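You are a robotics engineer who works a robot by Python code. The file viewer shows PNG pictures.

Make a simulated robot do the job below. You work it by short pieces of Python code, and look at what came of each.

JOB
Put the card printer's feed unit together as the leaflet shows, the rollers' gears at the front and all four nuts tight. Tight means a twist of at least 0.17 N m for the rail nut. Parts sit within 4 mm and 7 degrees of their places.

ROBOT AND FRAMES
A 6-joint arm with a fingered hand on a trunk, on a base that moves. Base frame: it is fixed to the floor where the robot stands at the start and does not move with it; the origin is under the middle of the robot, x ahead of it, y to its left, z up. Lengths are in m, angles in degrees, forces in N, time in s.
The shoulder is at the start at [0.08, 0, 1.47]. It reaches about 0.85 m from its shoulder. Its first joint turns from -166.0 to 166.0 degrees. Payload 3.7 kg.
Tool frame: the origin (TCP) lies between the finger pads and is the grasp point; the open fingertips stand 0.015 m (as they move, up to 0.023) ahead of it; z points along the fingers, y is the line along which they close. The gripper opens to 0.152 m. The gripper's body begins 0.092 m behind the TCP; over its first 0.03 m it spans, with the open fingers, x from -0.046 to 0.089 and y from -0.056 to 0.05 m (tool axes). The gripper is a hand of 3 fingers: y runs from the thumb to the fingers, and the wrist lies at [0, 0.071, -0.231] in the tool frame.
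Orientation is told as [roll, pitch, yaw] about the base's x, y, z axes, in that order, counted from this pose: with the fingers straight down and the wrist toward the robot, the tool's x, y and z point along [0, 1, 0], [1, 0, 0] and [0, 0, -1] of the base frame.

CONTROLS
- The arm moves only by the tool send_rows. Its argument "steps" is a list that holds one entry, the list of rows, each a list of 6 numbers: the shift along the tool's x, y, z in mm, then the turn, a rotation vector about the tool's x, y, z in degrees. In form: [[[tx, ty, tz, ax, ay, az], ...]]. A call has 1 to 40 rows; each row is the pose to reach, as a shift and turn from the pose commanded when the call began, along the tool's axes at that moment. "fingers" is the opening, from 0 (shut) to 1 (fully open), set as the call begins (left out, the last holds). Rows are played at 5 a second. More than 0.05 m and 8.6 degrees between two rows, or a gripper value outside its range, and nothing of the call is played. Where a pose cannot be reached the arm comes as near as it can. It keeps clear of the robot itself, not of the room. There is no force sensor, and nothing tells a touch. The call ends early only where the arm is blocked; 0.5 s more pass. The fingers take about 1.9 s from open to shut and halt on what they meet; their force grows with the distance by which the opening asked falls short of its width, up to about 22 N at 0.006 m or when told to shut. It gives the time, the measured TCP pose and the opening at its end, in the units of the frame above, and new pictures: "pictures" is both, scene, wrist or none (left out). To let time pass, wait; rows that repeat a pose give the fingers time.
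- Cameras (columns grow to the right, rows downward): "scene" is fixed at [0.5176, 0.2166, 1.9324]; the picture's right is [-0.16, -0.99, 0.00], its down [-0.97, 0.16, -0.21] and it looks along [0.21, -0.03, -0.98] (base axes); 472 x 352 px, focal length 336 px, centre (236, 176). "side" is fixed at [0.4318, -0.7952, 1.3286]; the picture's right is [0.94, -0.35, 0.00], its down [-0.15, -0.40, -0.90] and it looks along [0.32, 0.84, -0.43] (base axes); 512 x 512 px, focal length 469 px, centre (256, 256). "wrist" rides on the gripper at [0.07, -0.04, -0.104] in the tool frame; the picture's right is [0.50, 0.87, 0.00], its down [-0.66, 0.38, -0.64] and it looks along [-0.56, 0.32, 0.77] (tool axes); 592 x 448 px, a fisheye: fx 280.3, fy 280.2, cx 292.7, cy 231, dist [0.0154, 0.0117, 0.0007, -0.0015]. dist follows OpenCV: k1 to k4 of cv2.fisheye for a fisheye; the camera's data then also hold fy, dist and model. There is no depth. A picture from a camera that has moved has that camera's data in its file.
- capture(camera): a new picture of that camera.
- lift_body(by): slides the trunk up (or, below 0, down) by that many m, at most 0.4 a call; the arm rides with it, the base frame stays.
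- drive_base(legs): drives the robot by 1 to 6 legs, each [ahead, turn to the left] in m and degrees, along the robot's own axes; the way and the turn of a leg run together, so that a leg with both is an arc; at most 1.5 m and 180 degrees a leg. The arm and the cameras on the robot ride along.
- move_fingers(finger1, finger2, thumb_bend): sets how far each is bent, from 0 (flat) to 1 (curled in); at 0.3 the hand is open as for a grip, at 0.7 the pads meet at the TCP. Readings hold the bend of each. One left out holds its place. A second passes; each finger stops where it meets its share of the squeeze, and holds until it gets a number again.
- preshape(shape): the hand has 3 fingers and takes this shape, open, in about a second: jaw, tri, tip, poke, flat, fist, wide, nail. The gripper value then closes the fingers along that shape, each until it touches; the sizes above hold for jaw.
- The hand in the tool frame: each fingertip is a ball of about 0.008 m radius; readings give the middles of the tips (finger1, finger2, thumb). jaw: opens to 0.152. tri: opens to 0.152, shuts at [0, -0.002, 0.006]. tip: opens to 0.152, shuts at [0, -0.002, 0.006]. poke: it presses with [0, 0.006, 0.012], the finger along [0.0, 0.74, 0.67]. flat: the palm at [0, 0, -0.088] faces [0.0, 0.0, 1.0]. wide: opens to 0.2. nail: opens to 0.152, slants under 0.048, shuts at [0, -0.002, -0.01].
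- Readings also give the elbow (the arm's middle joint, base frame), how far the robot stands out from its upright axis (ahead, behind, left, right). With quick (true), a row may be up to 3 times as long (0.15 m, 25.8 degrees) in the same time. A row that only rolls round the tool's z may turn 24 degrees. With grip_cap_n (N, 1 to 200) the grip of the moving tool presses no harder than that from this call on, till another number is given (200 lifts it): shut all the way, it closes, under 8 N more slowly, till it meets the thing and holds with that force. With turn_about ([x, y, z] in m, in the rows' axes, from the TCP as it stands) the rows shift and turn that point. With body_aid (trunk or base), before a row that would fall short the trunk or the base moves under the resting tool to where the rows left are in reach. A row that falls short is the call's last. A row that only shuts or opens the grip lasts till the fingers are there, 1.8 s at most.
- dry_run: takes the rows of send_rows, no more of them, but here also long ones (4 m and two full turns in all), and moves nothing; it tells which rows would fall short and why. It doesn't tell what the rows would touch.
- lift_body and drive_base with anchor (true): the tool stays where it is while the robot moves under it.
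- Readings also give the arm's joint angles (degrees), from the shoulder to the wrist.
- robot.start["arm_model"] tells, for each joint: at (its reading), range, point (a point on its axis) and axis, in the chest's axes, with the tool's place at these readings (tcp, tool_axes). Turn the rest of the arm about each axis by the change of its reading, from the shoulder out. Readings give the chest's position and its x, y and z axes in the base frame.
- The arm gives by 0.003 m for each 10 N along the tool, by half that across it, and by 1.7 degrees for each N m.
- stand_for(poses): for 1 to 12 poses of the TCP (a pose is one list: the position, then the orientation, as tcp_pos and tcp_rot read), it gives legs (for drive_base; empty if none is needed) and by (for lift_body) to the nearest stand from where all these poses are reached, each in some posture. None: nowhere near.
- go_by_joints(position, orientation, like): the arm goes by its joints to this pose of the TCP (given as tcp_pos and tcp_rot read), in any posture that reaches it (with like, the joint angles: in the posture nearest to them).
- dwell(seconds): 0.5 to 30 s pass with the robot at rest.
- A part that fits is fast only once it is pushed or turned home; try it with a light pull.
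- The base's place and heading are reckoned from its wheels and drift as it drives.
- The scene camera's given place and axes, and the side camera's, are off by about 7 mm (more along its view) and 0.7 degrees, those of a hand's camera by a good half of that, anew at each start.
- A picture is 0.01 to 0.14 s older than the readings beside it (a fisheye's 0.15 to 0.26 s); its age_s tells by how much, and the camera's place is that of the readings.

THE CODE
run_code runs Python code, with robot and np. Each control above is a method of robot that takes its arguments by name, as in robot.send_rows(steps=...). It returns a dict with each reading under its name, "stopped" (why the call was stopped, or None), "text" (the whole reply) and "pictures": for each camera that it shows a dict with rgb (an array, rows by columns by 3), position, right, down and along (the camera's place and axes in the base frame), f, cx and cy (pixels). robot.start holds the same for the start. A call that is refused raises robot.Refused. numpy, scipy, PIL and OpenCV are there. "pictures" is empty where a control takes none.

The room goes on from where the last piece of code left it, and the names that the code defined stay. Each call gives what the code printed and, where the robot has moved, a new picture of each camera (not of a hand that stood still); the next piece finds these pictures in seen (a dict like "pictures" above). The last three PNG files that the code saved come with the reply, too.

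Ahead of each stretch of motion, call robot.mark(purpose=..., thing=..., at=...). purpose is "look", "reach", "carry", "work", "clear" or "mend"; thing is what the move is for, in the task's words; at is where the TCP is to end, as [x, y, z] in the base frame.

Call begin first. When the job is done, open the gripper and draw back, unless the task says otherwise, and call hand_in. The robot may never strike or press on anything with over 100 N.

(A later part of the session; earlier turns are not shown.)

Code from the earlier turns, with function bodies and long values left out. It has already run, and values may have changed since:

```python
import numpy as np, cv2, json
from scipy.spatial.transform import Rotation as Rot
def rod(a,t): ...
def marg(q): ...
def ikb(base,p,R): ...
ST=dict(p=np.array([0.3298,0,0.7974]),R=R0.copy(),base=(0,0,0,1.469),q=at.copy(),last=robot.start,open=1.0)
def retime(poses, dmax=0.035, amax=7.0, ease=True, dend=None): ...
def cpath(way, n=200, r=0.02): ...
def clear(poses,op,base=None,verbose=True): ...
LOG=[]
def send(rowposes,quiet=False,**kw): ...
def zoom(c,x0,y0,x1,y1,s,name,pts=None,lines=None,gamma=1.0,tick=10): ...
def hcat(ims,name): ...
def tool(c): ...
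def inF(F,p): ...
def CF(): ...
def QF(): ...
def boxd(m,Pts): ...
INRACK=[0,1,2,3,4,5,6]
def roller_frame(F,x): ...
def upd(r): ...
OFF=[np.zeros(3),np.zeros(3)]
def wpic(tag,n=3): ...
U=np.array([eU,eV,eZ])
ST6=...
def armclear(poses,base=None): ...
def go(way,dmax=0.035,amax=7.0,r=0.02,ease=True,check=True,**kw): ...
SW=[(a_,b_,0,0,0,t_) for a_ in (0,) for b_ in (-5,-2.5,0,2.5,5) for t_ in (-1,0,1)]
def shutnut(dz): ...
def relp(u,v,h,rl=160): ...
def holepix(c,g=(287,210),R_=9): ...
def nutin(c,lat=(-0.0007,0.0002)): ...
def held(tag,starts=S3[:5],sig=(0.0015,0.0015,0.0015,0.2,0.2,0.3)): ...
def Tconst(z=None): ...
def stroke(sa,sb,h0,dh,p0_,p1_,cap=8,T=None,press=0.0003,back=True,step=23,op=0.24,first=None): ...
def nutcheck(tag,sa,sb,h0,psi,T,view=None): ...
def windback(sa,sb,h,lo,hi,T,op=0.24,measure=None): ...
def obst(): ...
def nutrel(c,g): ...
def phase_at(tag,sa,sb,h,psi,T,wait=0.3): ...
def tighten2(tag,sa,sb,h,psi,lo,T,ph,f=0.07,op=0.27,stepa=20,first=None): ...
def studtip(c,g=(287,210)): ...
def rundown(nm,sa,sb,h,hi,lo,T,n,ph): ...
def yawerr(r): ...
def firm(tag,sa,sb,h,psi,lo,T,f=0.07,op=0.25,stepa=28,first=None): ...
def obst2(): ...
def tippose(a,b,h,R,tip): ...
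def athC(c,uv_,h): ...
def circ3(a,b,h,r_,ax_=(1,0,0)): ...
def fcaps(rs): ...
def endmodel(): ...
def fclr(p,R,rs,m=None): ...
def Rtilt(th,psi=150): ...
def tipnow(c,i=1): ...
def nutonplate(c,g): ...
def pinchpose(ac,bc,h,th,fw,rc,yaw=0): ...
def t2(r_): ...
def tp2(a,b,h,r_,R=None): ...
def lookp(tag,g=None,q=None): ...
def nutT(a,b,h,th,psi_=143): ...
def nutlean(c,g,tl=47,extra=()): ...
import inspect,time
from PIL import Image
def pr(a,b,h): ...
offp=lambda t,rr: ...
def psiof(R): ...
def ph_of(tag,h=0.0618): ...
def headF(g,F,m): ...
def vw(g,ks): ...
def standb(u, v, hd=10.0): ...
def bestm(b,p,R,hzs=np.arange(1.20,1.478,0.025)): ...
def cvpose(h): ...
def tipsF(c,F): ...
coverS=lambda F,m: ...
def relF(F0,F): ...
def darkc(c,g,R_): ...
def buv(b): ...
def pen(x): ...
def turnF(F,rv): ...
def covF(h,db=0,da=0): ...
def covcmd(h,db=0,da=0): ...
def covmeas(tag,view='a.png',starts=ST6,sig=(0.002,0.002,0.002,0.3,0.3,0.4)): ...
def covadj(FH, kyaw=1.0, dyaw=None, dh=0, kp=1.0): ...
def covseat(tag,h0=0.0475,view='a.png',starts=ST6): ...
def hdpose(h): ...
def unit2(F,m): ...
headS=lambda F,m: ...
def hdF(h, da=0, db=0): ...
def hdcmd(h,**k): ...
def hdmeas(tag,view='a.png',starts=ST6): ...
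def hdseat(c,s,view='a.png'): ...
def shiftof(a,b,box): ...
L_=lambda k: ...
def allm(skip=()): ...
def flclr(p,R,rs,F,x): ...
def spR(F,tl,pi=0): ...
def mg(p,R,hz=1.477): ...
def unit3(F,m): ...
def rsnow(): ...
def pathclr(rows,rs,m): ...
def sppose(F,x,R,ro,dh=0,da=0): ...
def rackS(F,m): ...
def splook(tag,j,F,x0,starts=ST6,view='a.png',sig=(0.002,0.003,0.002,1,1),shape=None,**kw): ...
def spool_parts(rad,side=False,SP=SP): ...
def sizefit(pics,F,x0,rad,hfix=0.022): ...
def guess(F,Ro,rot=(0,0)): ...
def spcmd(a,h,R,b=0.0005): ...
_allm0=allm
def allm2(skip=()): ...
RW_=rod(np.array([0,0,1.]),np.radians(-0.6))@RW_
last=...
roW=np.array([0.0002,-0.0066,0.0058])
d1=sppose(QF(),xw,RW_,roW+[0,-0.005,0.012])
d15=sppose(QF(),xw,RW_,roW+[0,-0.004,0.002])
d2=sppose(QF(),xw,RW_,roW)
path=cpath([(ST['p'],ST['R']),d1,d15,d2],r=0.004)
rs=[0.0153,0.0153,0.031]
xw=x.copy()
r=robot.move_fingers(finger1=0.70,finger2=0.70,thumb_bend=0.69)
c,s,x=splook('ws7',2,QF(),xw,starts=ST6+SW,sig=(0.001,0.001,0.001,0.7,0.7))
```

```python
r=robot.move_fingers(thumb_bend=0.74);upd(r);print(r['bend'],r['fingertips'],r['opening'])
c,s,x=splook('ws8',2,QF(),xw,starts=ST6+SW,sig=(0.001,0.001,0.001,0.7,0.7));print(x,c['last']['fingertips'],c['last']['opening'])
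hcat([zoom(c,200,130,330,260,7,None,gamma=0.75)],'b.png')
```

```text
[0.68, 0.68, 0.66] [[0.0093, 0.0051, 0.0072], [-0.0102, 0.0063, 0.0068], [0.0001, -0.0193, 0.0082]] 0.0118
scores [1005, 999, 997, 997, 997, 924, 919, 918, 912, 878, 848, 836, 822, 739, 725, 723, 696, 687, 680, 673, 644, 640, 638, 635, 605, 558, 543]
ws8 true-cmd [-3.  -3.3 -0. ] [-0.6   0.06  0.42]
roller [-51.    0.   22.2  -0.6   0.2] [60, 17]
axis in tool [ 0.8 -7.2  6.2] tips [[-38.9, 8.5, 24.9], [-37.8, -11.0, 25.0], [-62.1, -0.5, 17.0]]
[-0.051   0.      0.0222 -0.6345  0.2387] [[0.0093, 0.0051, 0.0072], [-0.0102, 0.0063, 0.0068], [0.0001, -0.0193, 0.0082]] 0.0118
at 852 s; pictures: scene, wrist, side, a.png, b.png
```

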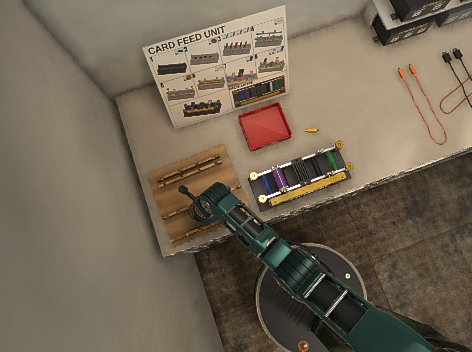

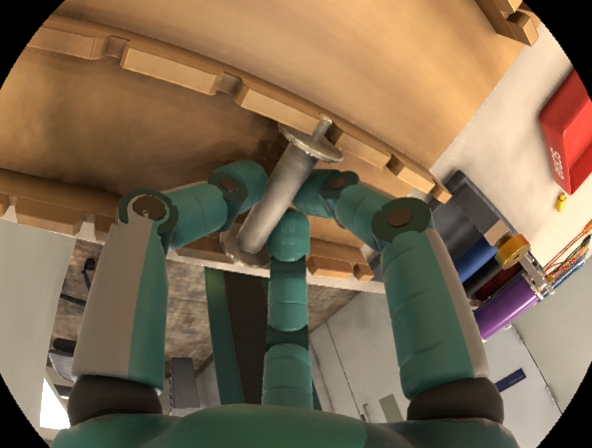

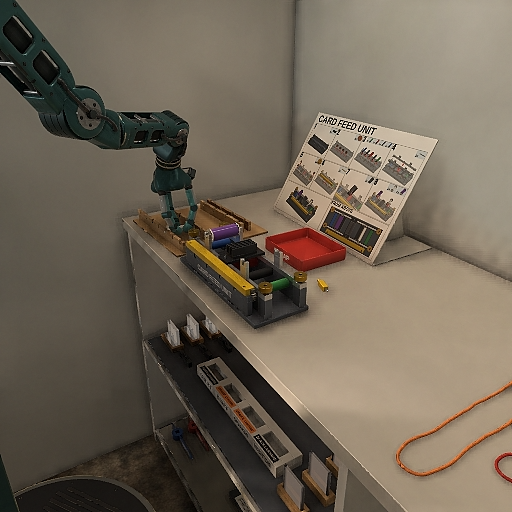

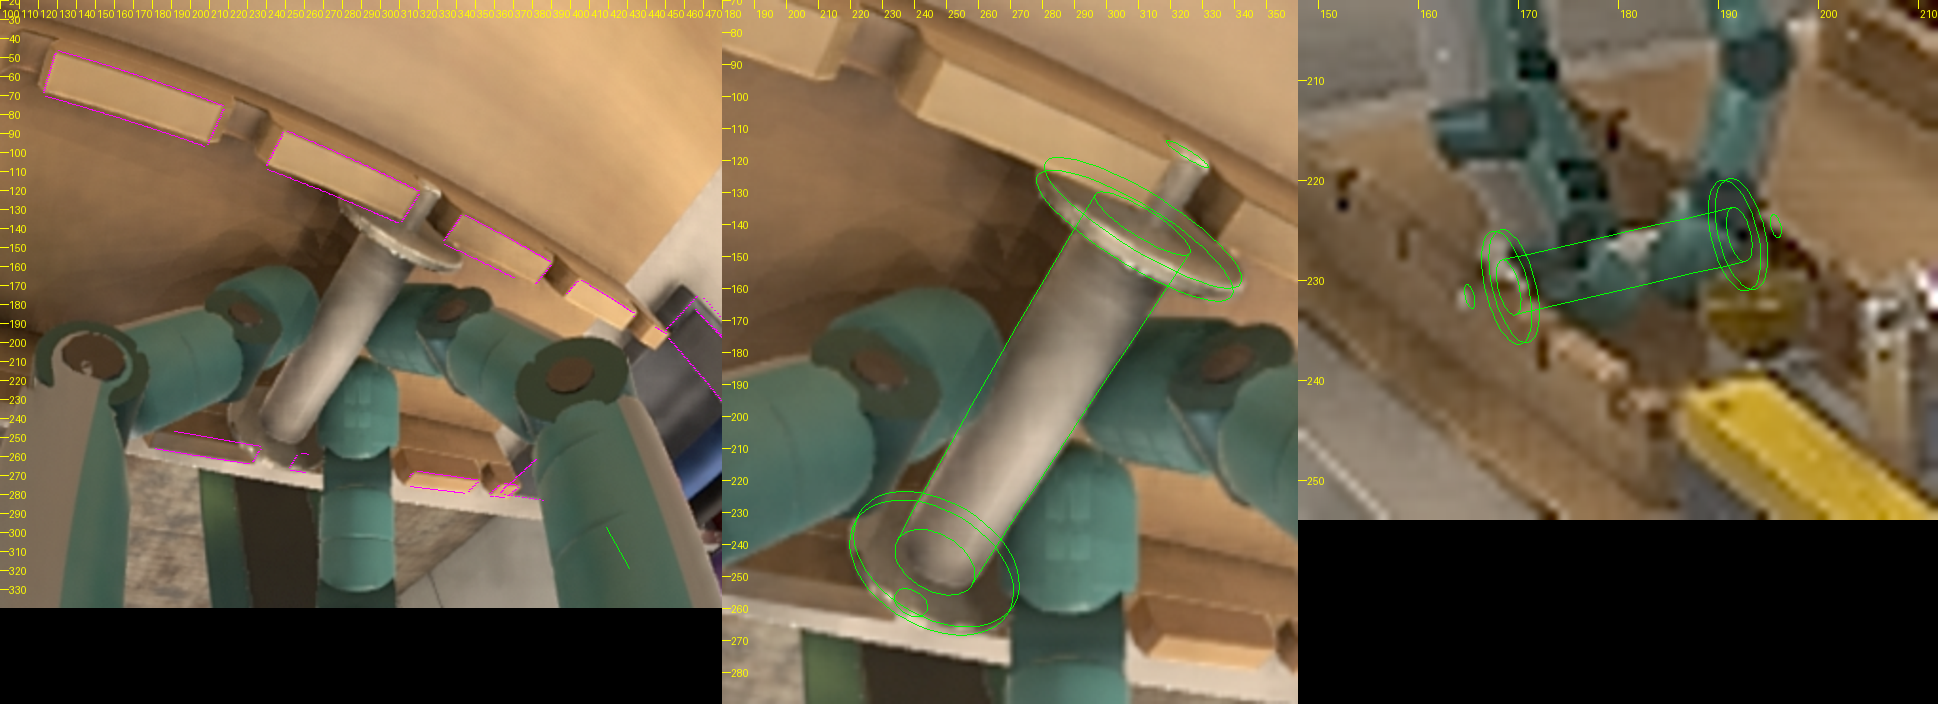

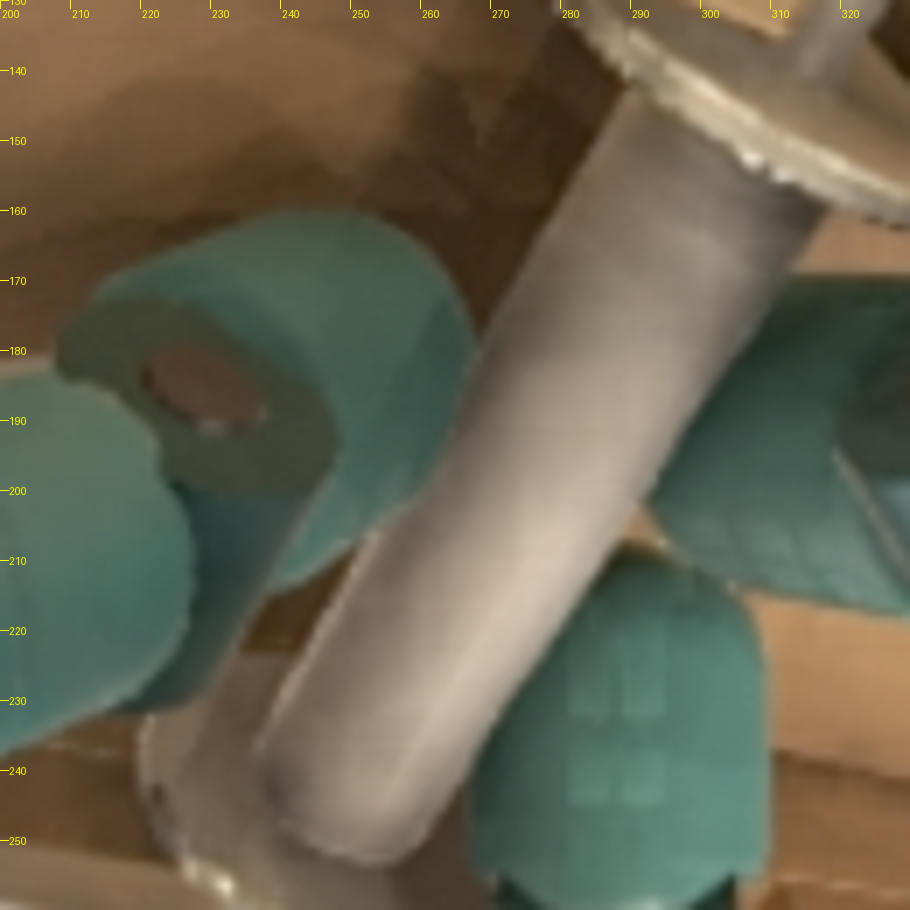

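```python
p_,R_=tool(c);Ro=R_.T@(QF()(*x[:3])-p_)
robot.mark(purpose='carry',thing='white spool',at=spcmd(0.0752,0.0838,spR(CF(),-18,2.4))[0].tolist())
p0_=ST['p'].copy()
r=send([(p0_+[0,0,d/1000],ST['R']) for d in (2,6,13,22,30)])
c,s,x=splook('ws9',2,QF(),guess(QF(),Ro,(-0.6,0.2)),starts=ST6+SW,sig=(0.001,0.001,0.001,1.5,1.5));print(x,r['fingertips'])
```

```text
t 852.9 stop None err [ 0.3 -0.3 -0.3] rot 0.41 open 0.0118 bend [0.69, 0.68, 0.66] q [7.4, 28.3, 0.0, 61.4, 21.6, -78.3, 111.7] hz 1.4738
scores [937, 906, 901, 901, 871, 862, 858, 839, 831, 787, 755, 747, 722, 712, 709, 691, 637, 633, 631, 628, 623, 619, 578, 543, 535, 450, 446]
ws9 true-cmd [-2.8 -2.9 -1.6] [-1.23 -0.02  0.33]
roller [-51.1   0.2  51.2  -2.5  -0.8] [61, 15]
axis in tool [ 0.7 -7.4  5.6] tips [[-38.7, 8.8, 53.2], [-38.7, -9.3, 53.0], [-61.9, -0.2, 45.4]]
[-0.0511  0.0002  0.0512 -2.4729 -0.7593] [[0.0093, 0.0051, 0.0072], [-0.0088, 0.0051, 0.0071], [0.0001, -0.0193, 0.0082]]
at 853 s; pictures: scene, wrist, side, a.png
```

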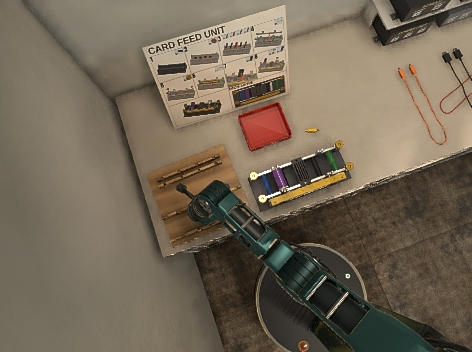

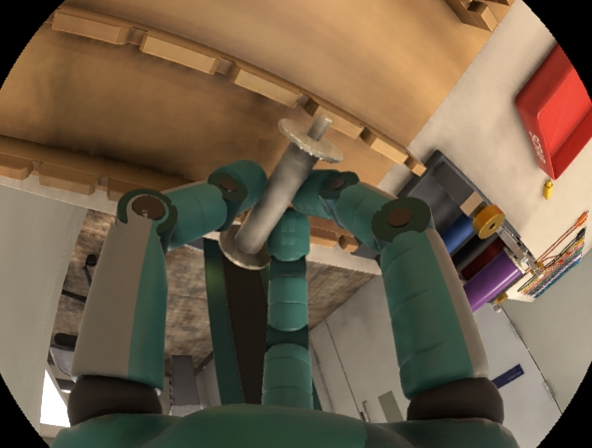

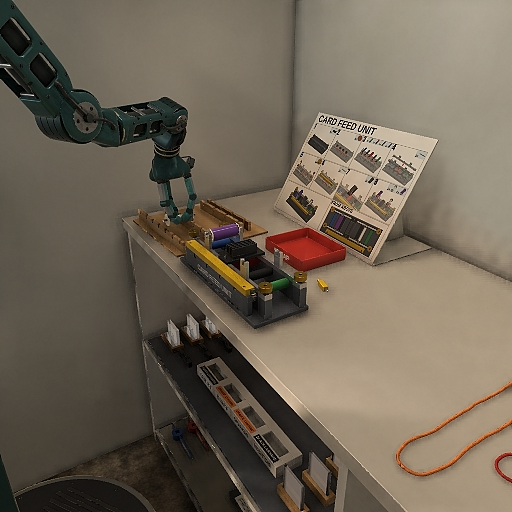

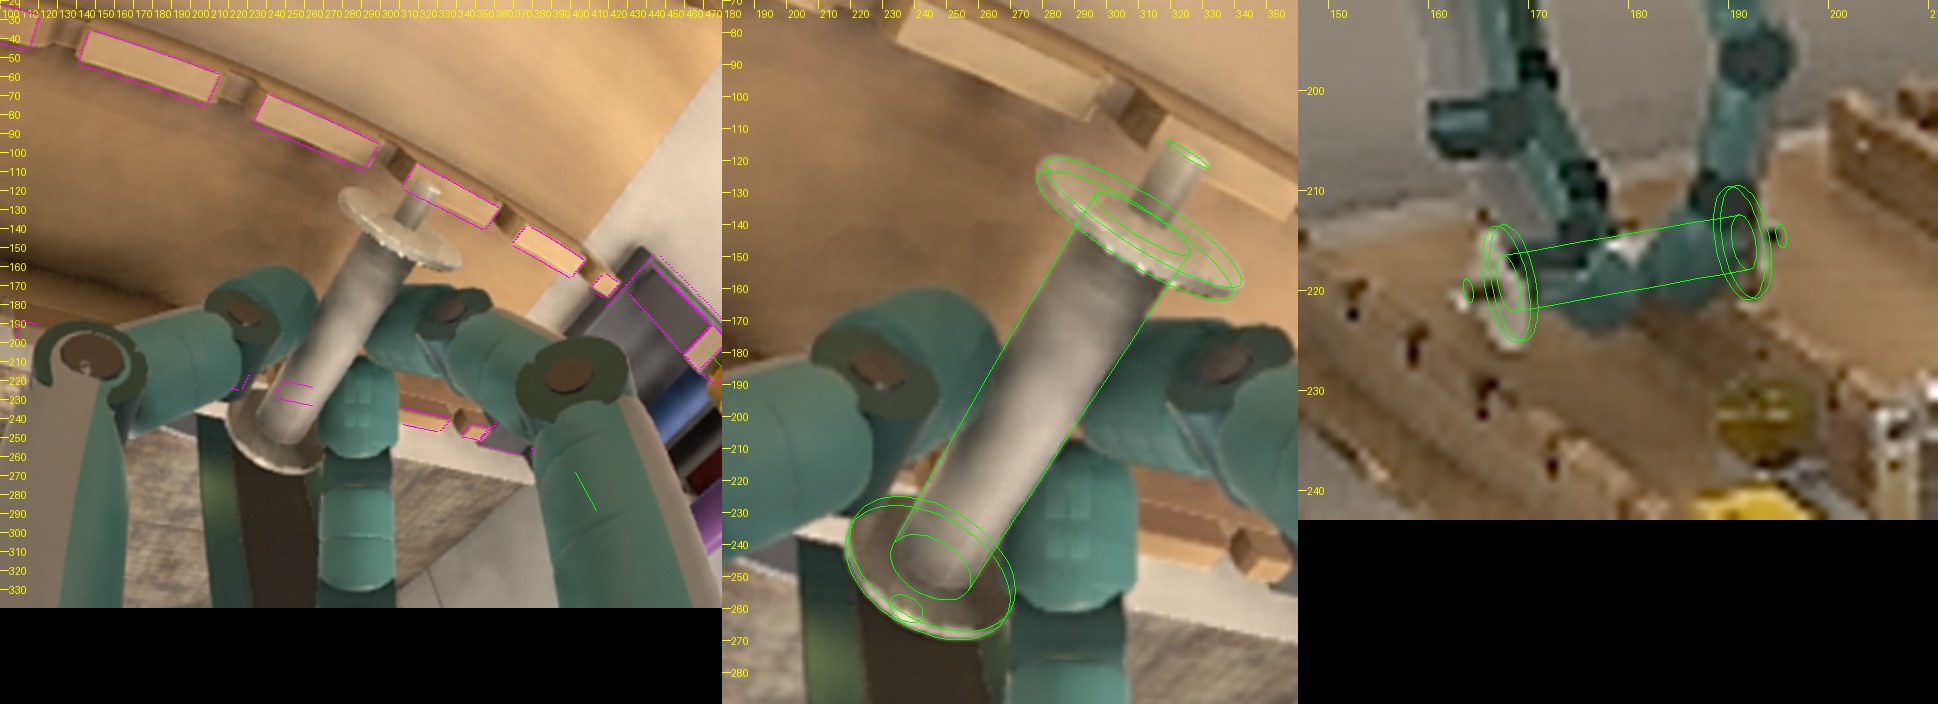

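```python
INRACK.remove(2)
```

```text
at 853 s; pictures: none, as the robot has not moved
```

```python
Ro=np.array([0.0007,-0.0074,0.0059])
Rz=lambda d:rod(np.array([0,0,1.]),np.radians(d))
OFFr=[o.copy() for o in OFF]
OFF[0],OFF[1]=offp((-4.3,-1.5,-1.5),(0.2,0.3,0.55))
RT_=Rz(1.0)@spR(CF(),-18,2.2)
way=[(ST['p']+[0,0,0.045],ST['R']),spcmd(-0.19,0.125,RT_),spcmd(-0.03,0.125,RT_),spcmd(0.055,0.122,RT_),spcmd(0.0752,0.1085,RT_)]
path=cpath([(ST['p'],ST['R'])]+way,r=0.035)
m2=allm2()
def spclr(p,R,m):
    o=p+R@Ro;ax_=R[:,0];P_=np.array([o+ax_*t for t in (-0.0316,0.0316)]);P2=np.array([o+ax_*t for t in (-0.042,-0.036,0.036,0.042)])
    return round(1000*min((boxd(m,P_)-0.0144).min(),(boxd(m,P2)-0.003).min()),1)
for p,R in path[::10]+[path[-1]]:
    print((inF(CF(),p+OFF[0]+R@Ro)*1000).round(0),fclr(p+OFF[0],R,rsnow(),m2),spclr(p+OFF[0],R,m2),round(marg(ikb(ST['base'],p,R)),1))
dm=np.array([0.014 if np.linalg.norm(p-way[-1][0])<0.035 else 0.026 for p,R in path[1:]])
rows=retime(path,dm,6);qs=clear(rows,0.2);print(len(rows),armclear(rows))
```

```text
[-286.  -10.   51.] [26.2, 26.9, 28.8] 7.8 36.5
[-286.  -10.   72.] [44.1, 44.3, 42.9] 28.4 32.0
[-282.   -9.   90.] [60.7, 60.8, 57.8] 46.3 28.0
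[-269.   -8.  101.] [71.1, 71.6, 67.2] 57.5 24.7
[-250.   -6.  107.] [76.9, 78.0, 72.2] 63.8 21.9
[-230.   -4.  113.] [69.0, 66.7, 77.3] 68.1 19.3
[-210.   -2.  119.] [58.7, 57.0, 72.8] 55.0 16.8
[-189.   -0.  122.] [52.3, 51.2, 60.8] 44.8 14.7
[-169.    0.  125.] [50.9, 50.1, 51.7] 38.8 13.0
[-148.    1.  125.] [49.4, 48.8, 47.0] 38.0 11.5
[-127.    1.  125.] [34.2, 33.5, 46.8] 30.9 10.2
[-106.    1.  125.] [25.3, 24.5, 31.3] 16.2 9.0
[-85.   1. 125.] [24.7, 23.9, 18.3] 11.5 7.9
[-65.   1. 125.] [26.2, 25.5, 16.1] 11.5 6.9
[-44.   1. 125.] [36.6, 36.2, 16.6] 16.8 5.9
[-23.   1. 125.] [35.2, 34.5, 23.0] 25.0 5.2
[ -2.   1. 124.] [34.7, 33.9, 26.1] 23.7 4.5
[ 19.   1. 123.] [37.0, 36.4, 25.3] 23.3 4.1
[ 40.   1. 123.] [36.8, 35.6, 26.7] 25.3 3.8
[ 59.   1. 118.] [31.7, 30.3, 29.4] 13.1 4.2
[ 75.   1. 108.] [24.2, 22.6, 26.8] 3.0 6.0
clear {'bench': 0.051, 'chassis': 0.027, 'rack': 0.009, 'railB': 0.02, 'railF': 0.022}
qmin [   7.   22.    0.   66.   21. -111.   75.] qmax [ 54.  27.   0.  89.  23. -81. 115.] nan 0 maxstep 6.0
19 0.21135094319242004
at 853 s; pictures: none, as the robot has not moved
```

```python
r=send(rows)
c,s,x=splook('ws10',2,CF(),guess(CF(),Ro),sig=(0.001,)*3+(1.5,1.0),shape=unit3);print(x,r['fingertips'])
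```

```text
t 857.0 stop None err [ 2.8 -1.9 -2.2] rot 0.29 open 0.0118 bend [0.69, 0.68, 0.66] q [53.3, 26.5, 0.0, 76.7, 21.9, -108.4, 74.9] hz 1.4738
scores [1176, 1176, 1171, 1145, 959, 936, 913, 888, 650, 644, 606, 577]
ws10 true-cmd [-5.1 -0.8 -1.1] [-0.11  0.05  0.33]
roller [ 75.1   1.2 107.6  -0.9   1.2] [61, 16]
axis in tool [ 0.8 -7.2  7.3] tips [[86.5, 10.0, 111.8], [87.0, -8.1, 111.4], [63.9, 0.4, 103.0]]
[ 0.0751  0.0012  0.1076 -0.8511  1.2454] [[0.0093, 0.0051, 0.0072], [-0.0088, 0.0051, 0.0071], [0.0001, -0.0193, 0.0082]]
at 857 s; pictures: scene, wrist, side, a.png
```

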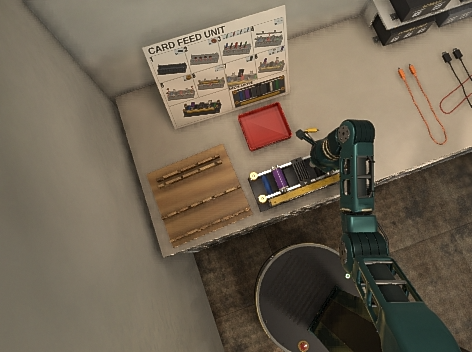

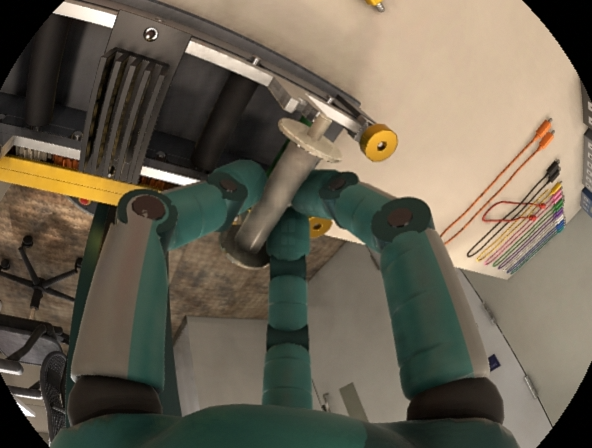

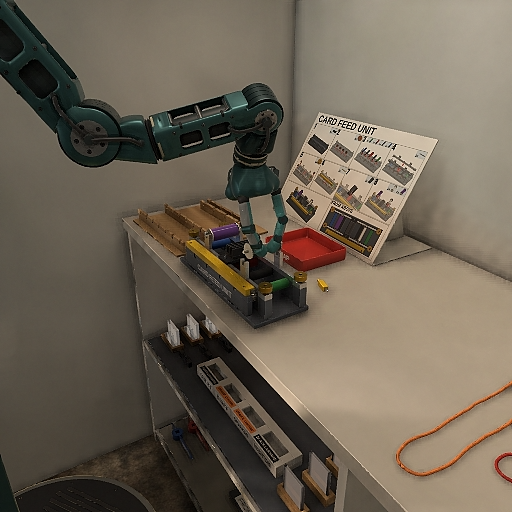

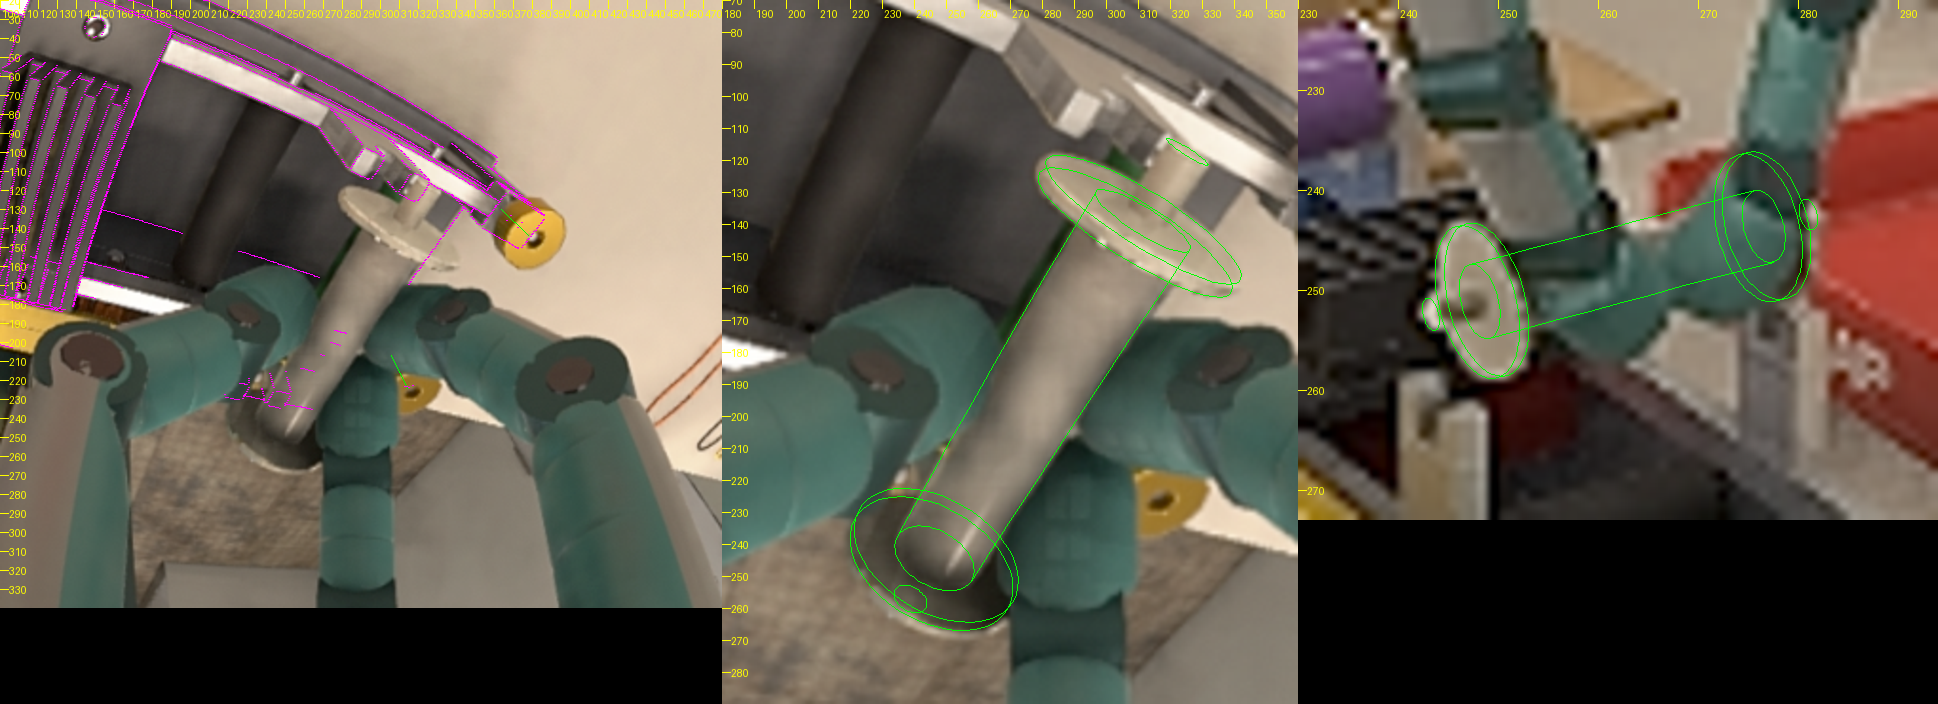

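```python
o,M=roller_frame(CF(),x);print('axis dir in CF',CF().M@M[1])
p_,R_=tool(c);Ro=R_.T@(CF()(*x[:3])-p_)
d=CF().M@M[1]
Q=Rot.from_rotvec(0.65*np.cross(M[1],CF().M[1])).as_matrix()
RT_=Q@R_
t=spcmd(0.0752,0.0950,RT_,b=0.0001)
print((U@(t[0]-ST['p'])*1000).round(1))
r=go([t],dmax=0.007)
c,s,x=splook('ws11',2,CF(),guess(CF(),Ro),sig=(0.001,)*3+(1.0,1.0),shape=unit3);print(x,r['fingertips'])
```

```text
axis dir in CF [-0.0217  0.9997 -0.0149]
[  0.1  -1.3 -12.7]
t 858.2 stop None err [ 1.8 -0.3 -2.2] rot 0.44 open 0.0118 bend [0.69, 0.68, 0.66] q [53.6, 25.8, 0.0, 75.1, 22.1, -105.6, 74.2] hz 1.4738
scores [1233, 1231, 1222, 1198, 1051, 948, 948, 923, 731, 656, 650, 529]
ws11 true-cmd [-4.1 -0.2 -2.2] [-0.07  0.12  0.67]
roller [75.5  0.6 94.9 -1.5  0.1] [59, 19]
axis in tool [ 0.7 -7.5  6.1] tips [[87.6, 9.3, 98.2], [87.9, -8.8, 97.5], [64.9, 0.1, 89.2]]
[ 0.0755  0.0006  0.0949 -1.4696  0.0533] [[0.0093, 0.0051, 0.0072], [-0.0088, 0.0051, 0.0071], [0.0001, -0.0193, 0.0082]]
at 858 s; pictures: scene, wrist, side, a.png
```

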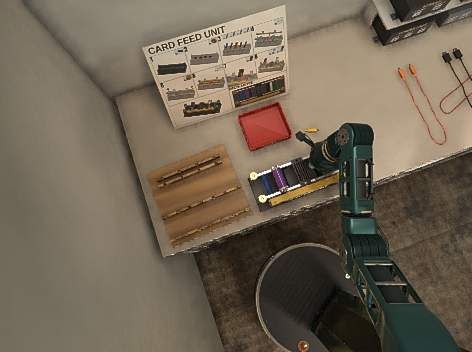

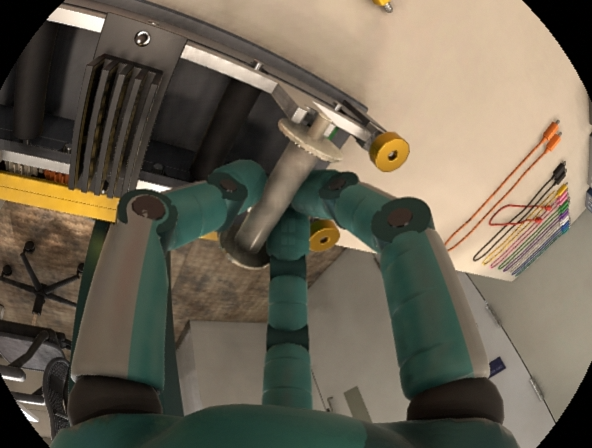

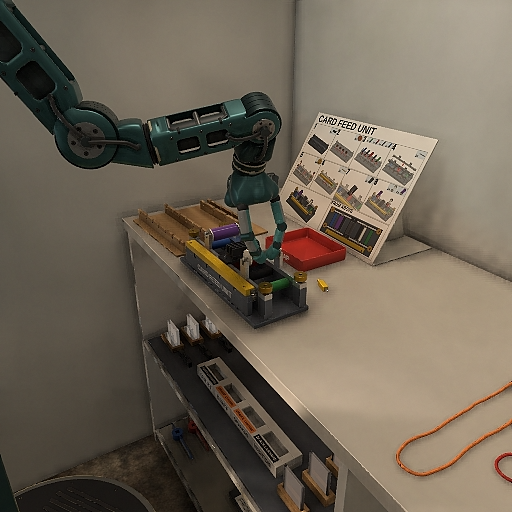

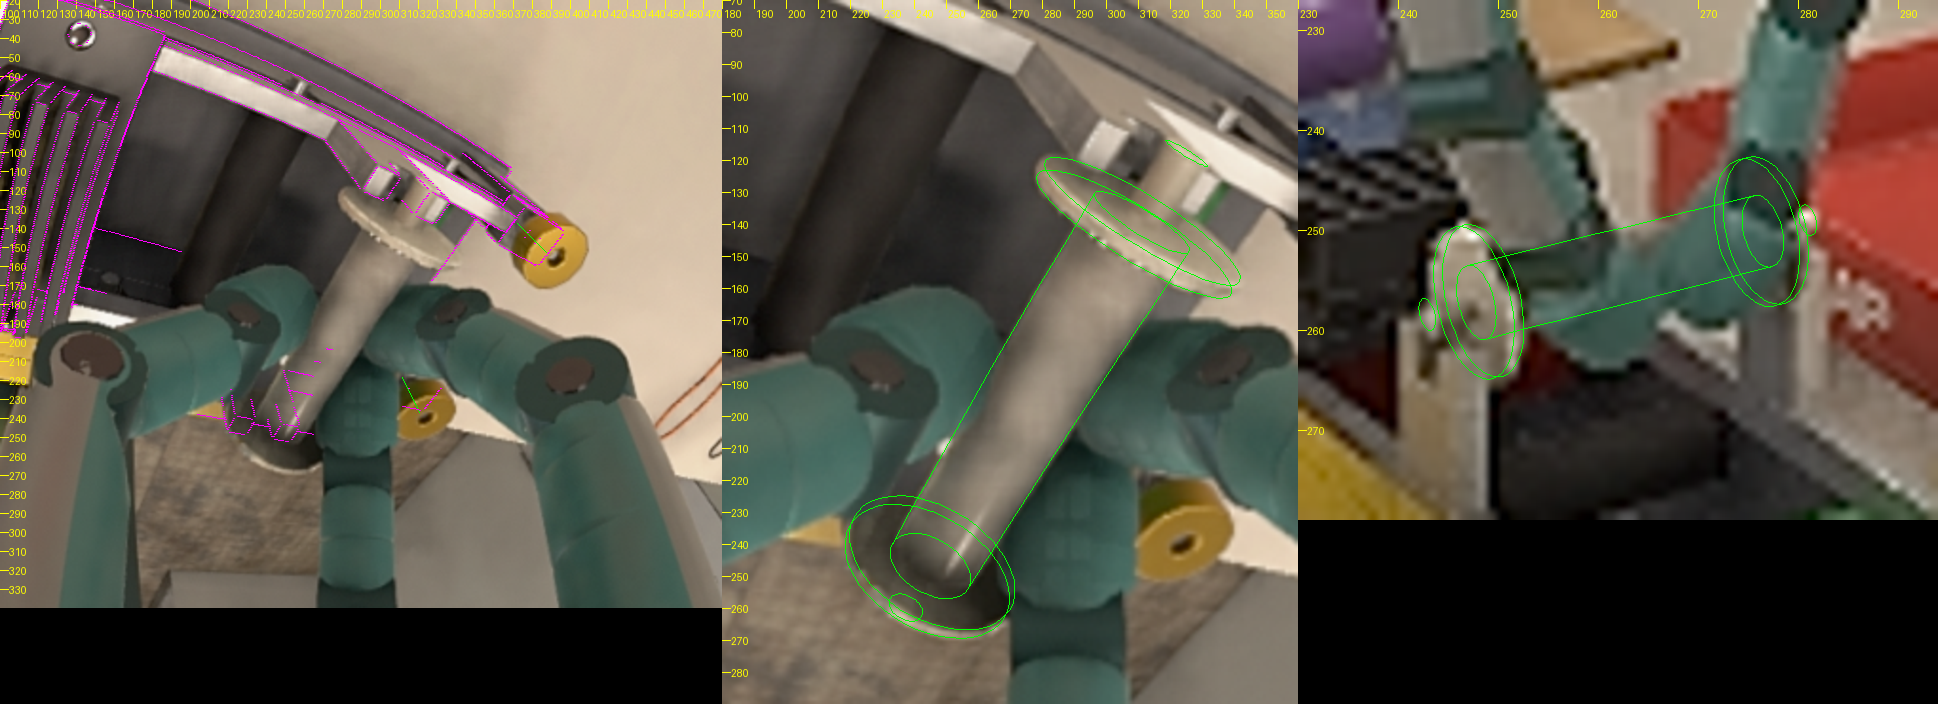

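```python
o,M=roller_frame(CF(),x)
p_,R_=tool(c);Ro=R_.T@(CF()(*x[:3])-p_)
Q=Rot.from_rotvec(0.7*np.cross(M[1],CF().M[1])).as_matrix()
RT_=Q@R_
t=spcmd(0.0751,0.0837,RT_,b=0.0001)
print((U@(t[0]-ST['p'])*1000).round(1))
r=go([t],dmax=0.004)
c,s,x=splook('ws12',2,CF(),guess(CF(),Ro),sig=(0.001,)*3+(1.0,1.0),shape=unit3);print(x,r['fingertips'])
```

```text
[ -0.4  -0.7 -11.3]
t 859.4 stop None err [ 1.6 -0.  -1.4] rot 0.4 open 0.0117 bend [0.69, 0.69, 0.66] q [53.6, 24.6, 0.0, 74.7, 21.8, -103.3, 73.1] hz 1.4738
scores [1291, 1287, 1285, 1284, 1256, 976, 958, 879, 875, 736, 722, 692]
ws12 true-cmd [-3.9 -0.4 -1.2] [-0.5  -0.    0.82]
roller [75.3  0.1 84.4  0.1  0.9] [55, 16]
axis in tool [ 1.  -7.6  6.4] tips [[87.5, 8.5, 88.0], [87.8, -9.6, 87.2], [64.8, -0.7, 79.0]]
[0.0753 0.0001 0.0844 0.0608 0.8803] [[0.0093, 0.0051, 0.0072], [-0.0088, 0.0051, 0.0071], [0.0001, -0.0193, 0.0082]]
at 859 s; pictures: scene, wrist, side, a.png
```

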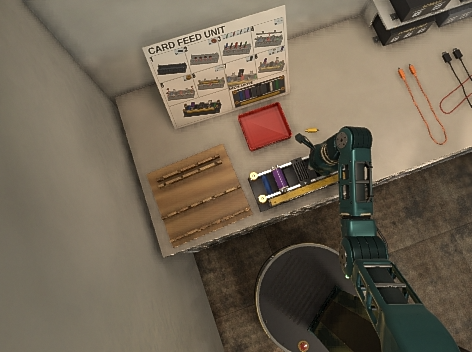

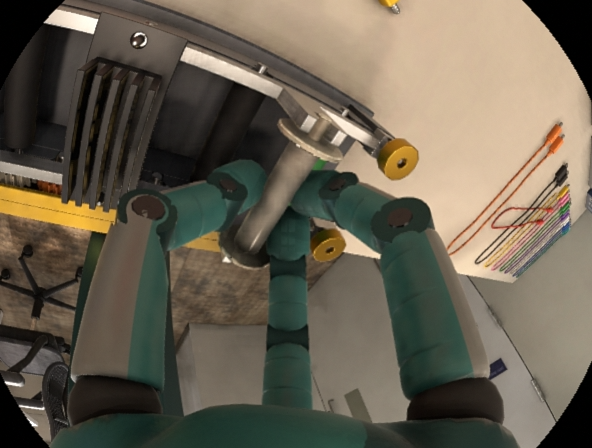

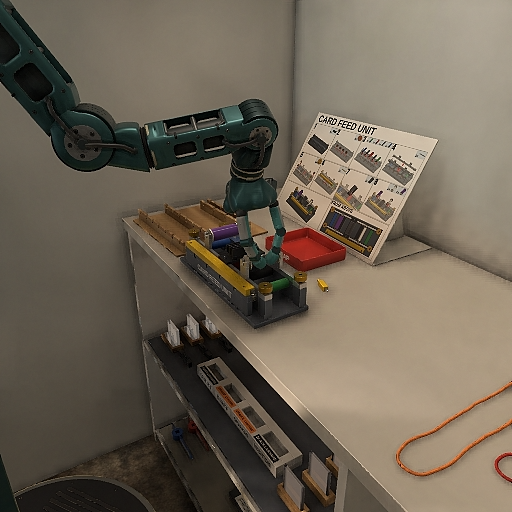

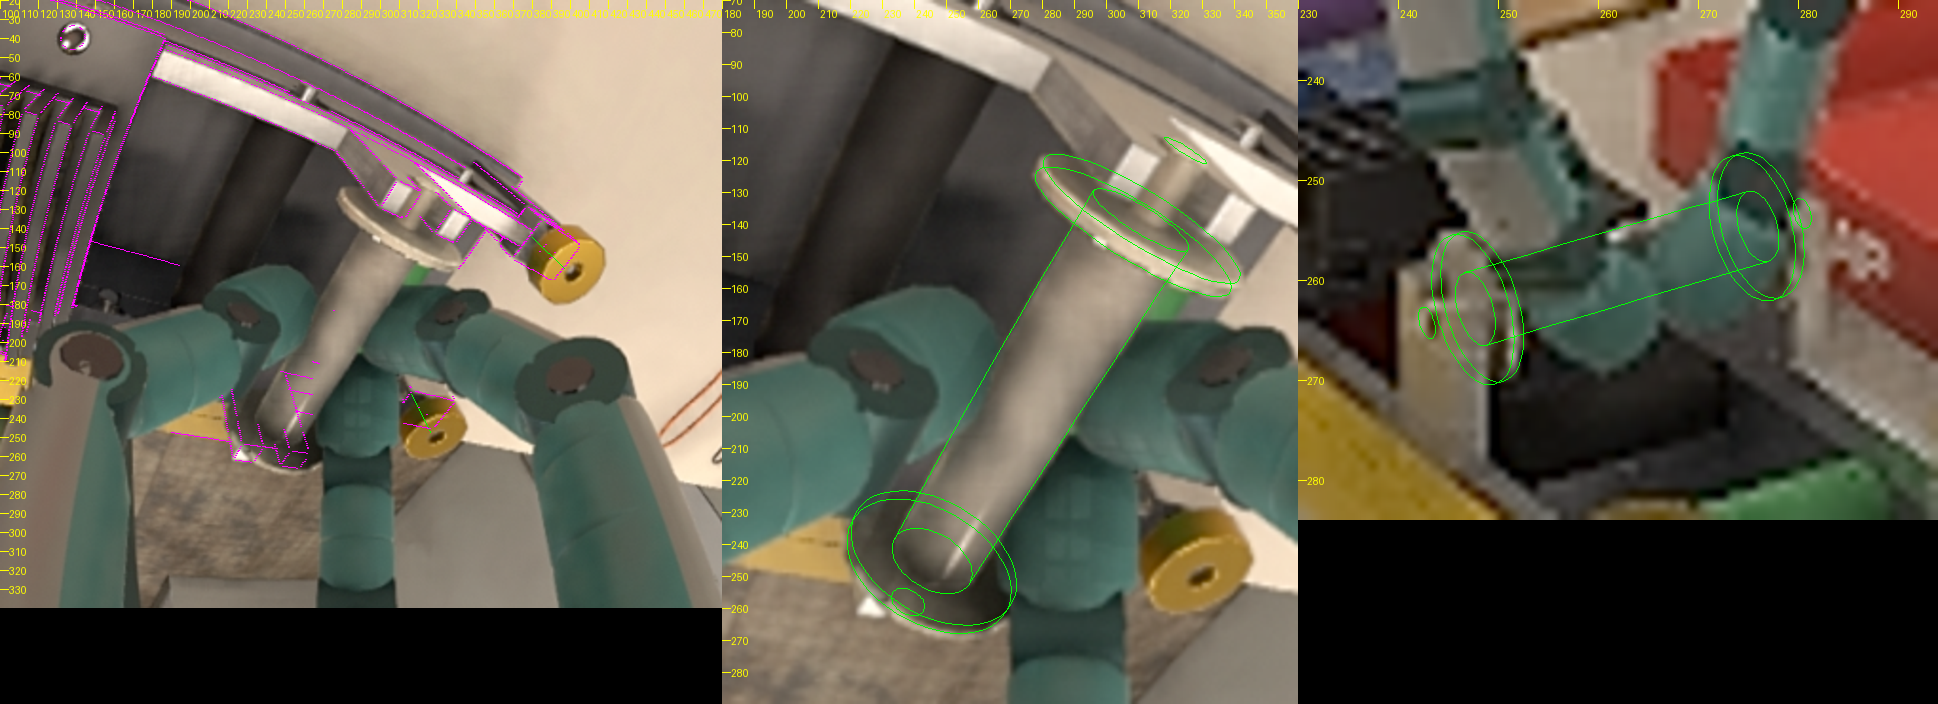

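```python
print(fclr(ST['p']+OFF[0],ST['R'],[0.0145,0.0145,0.034],allm2()))
robot.mark(purpose='clear',thing='white spool',at=(ST['p']+[0,0,0.04]).tolist())
r=robot.move_fingers(finger1=0.665,finger2=0.665,thumb_bend=0.57);upd(r);print(r['bend'],r['fingertips'])
c,s,x=splook('ws13',2,CF(),np.array([0.075,0,0.0835,0,0]),sig=(0.001,)*3+(0.7,0.7),shape=unit3);print(x)
```

```text
[8.7, 3.9, 7.5]
[0.66, 0.66, 0.57] [[0.0128, 0.0076, 0.0067], [-0.0125, 0.0079, 0.0071], [0.0001, -0.0344, 0.0068]]
scores [1308, 1306, 1278, 1153, 1015, 986, 975, 916, 802, 744, 598, 597]
ws13 true-cmd [-3.6 -0.1 -2.2] [ 0.02 -0.32  0.87]
roller [75.   0.3 83.8 -0.4  0.6] [69, 18]
axis in tool [ 0.8 -8.1  5.8] tips [[90.0, 12.3, 88.7], [90.9, -12.9, 86.8], [50.5, -0.4, 74.4]]
[ 0.075   0.0003  0.0838 -0.3503  0.6093]
at 861 s; pictures: scene, wrist, side, a.png
```

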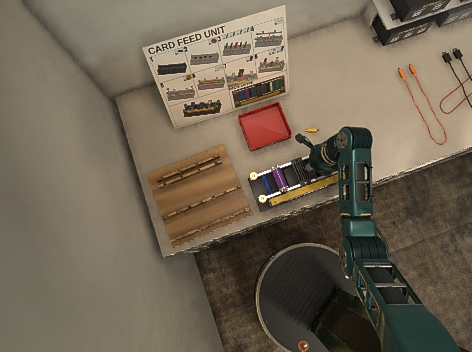

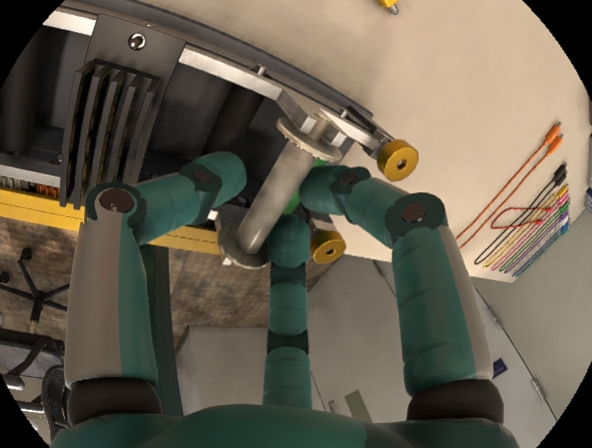

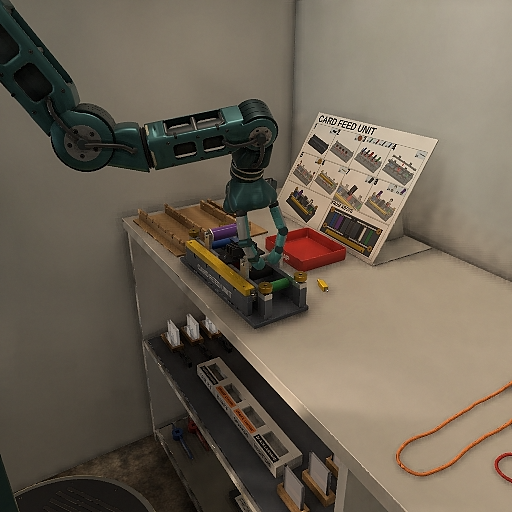

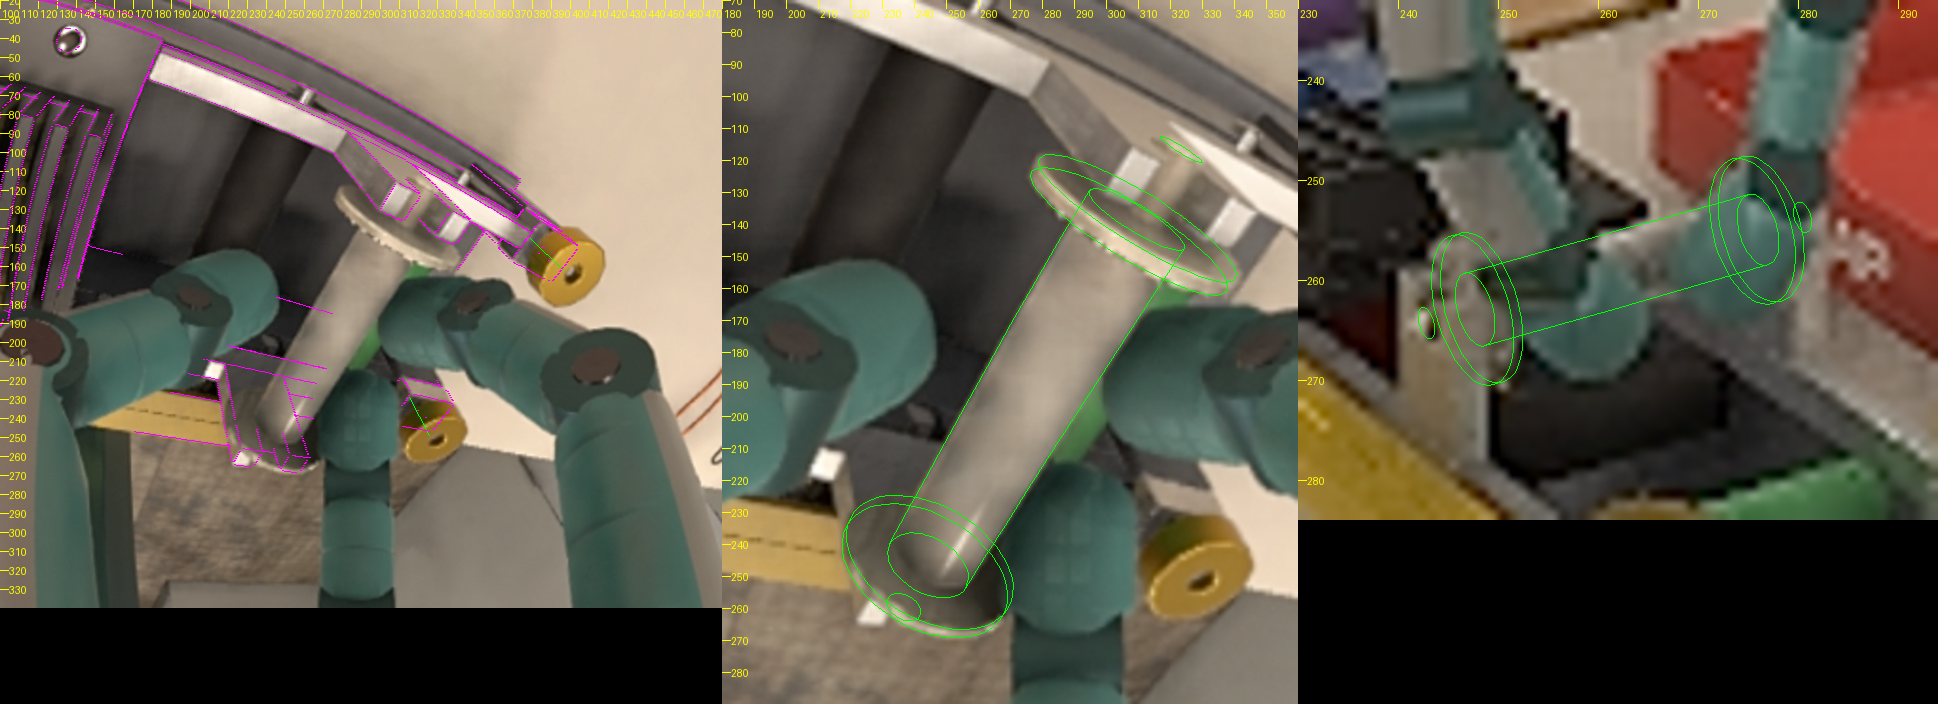

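```python
def allm3():
    m=allm2()
    m.box(CF(),0.075-0.007,0.075+0.007,-0.030,0.030,0.0765,0.0905)
    return m
Rt=Rot.from_rotvec(OFF[1]).as_matrix()@ST['R']
xs=x.copy()
e1=(ST['p']-0.010*ST['R'][:,2]+0.005*ST['R'][:,1],ST['R'])
e2=(ST['p']-0.034*ST['R'][:,2]+0.007*ST['R'][:,1],ST['R'])
for yaw in (0,-15,-30):
  for tl in (-18,-28):
    for pi in (2,-10,-20):
        R=Rz(yaw)@spR(CF(),tl,pi)
        out=[]
        for a,b,h in [(0.09,0,0.15),(0.10,0.0,0.18),(0.2,0.02,0.2),(0.28,0.02,0.2),(-0.05,0,0.2),(-0.2,0,0.2)]:
            q=ikb(ST['base'],CF()(a,b,h),R);out.append(None if q is None else round(float(marg(q)),0))
        print(yaw,tl,pi,out)
path=cpath([(ST['p'],ST['R']),e1,e2],r=0.005)
print([flclr(p+OFF[0],Rt,rsnow(),CF(),xs) for p,R in path[::20]],[fclr(p+OFF[0],Rt,rsnow(),allm3()) for p,R in path[::40]],marg(ikb(ST['base'],*e2)))
```

```text
0 -18 2 [0.0, -5.0, -3.0, 6.0, -5.0, 4.0]
0 -18 -10 [-1.0, -7.0, -0.0, None, -8.0, 2.0]
0 -18 -20 [1.0, -5.0, None, None, -8.0, 2.0]
0 -28 2 [3.0, -3.0, -1.0, 6.0, -4.0, 3.0]
0 -28 -10 [1.0, -5.0, 0.0, 15.0, -7.0, 2.0]
0 -28 -20 [3.0, -3.0, 11.0, None, -7.0, 4.0]
-15 -18 2 [6.0, 1.0, 3.0, 11.0, 1.0, 9.0]
-15 -18 -10 [4.0, -1.0, 6.0, None, -2.0, 7.0]
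-15 -18 -20 [7.0, 1.0, None, None, -2.0, 7.0]
-15 -28 2 [7.0, 2.0, 4.0, 12.0, -0.0, 7.0]
-15 -28 -10 [6.0, 0.0, 7.0, None, -2.0, 6.0]
-15 -28 -20 [9.0, 3.0, None, None, -2.0, 8.0]
-30 -18 2 [12.0, 6.0, 9.0, 17.0, 6.0, 13.0]
-30 -18 -10 [10.0, 4.0, 12.0, None, 3.0, 11.0]
-30 -18 -20 [12.0, 6.0, None, None, 3.0, 11.0]
-30 -28 2 [12.0, 6.0, 10.0, 18.0, 4.0, 10.0]
-30 -28 -10 [11.0, 5.0, 14.0, None, 2.0, 10.0]
-30 -28 -20 [15.0, 8.0, None, None, 3.0, 11.0]
[np.float64(-0.6), np.float64(1.3), np.float64(3.4), np.float64(5.3), np.float64(7.0), np.float64(8.7), np.float64(10.5), np.float64(12.4), np.float64(14.6), np.float64(17.0)] [[-1.8, -1.3, 6.8], [1.7, 1.2, 8.6], [6.9, 5.8, 8.8], [12.5, 11.0, 11.4], [18.7, 17.1, 15.9]] 4.536118023711481
at 861 s; pictures: none, as the robot has not moved
```

```python
R3=Rz(-30)@spR(CF(),-14,2)
e3=(CF()(0.10,0.0,0.175),R3)
path=cpath([(ST['p'],ST['R']),e1,e2,e3],r=0.008)
p0_=ST['p'].copy()
dm=np.array([0.007 if np.linalg.norm(p-p0_)<0.02 else 0.022 for p,R in path[1:]])
rows=retime(path,dm,6.5);qs=clear(rows,0.3);print(len(rows),min(marg(q) for q in qs),pathclr(rows[4:],rsnow(),allm3()))
assert min(marg(q) for q in qs)>2
robot.mark(purpose='clear',thing='white spool',at=e3[0].tolist())
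r=send(rows)
time.sleep(0.7);c=wpic('fin1');Image.fromarray(c['rgb']).resize((1480,1120),Image.LANCZOS).save('a.png')
```

```text
clear {'chassis': 0.004, 'railB': 0.009, 'railF': 0.009}
qmin [  54.   24.    0.   77.   22. -110.   74.] qmax [  57.   29.    0.   86.   27. -104.  105.] nan 0 maxstep 6.0
10 4.833319964614361 [33.1 31.  25.1]
t 863.0 stop None err [ 1.6 -0.4 -1. ] rot 0.5 open 0.0296 bend [0.66, 0.66, 0.56] q [56.9, 29.5, 0.0, 84.4, 26.8, -107.5, 105.5] hz 1.4738
at 863 s; pictures: scene, wrist, side, a.png
```

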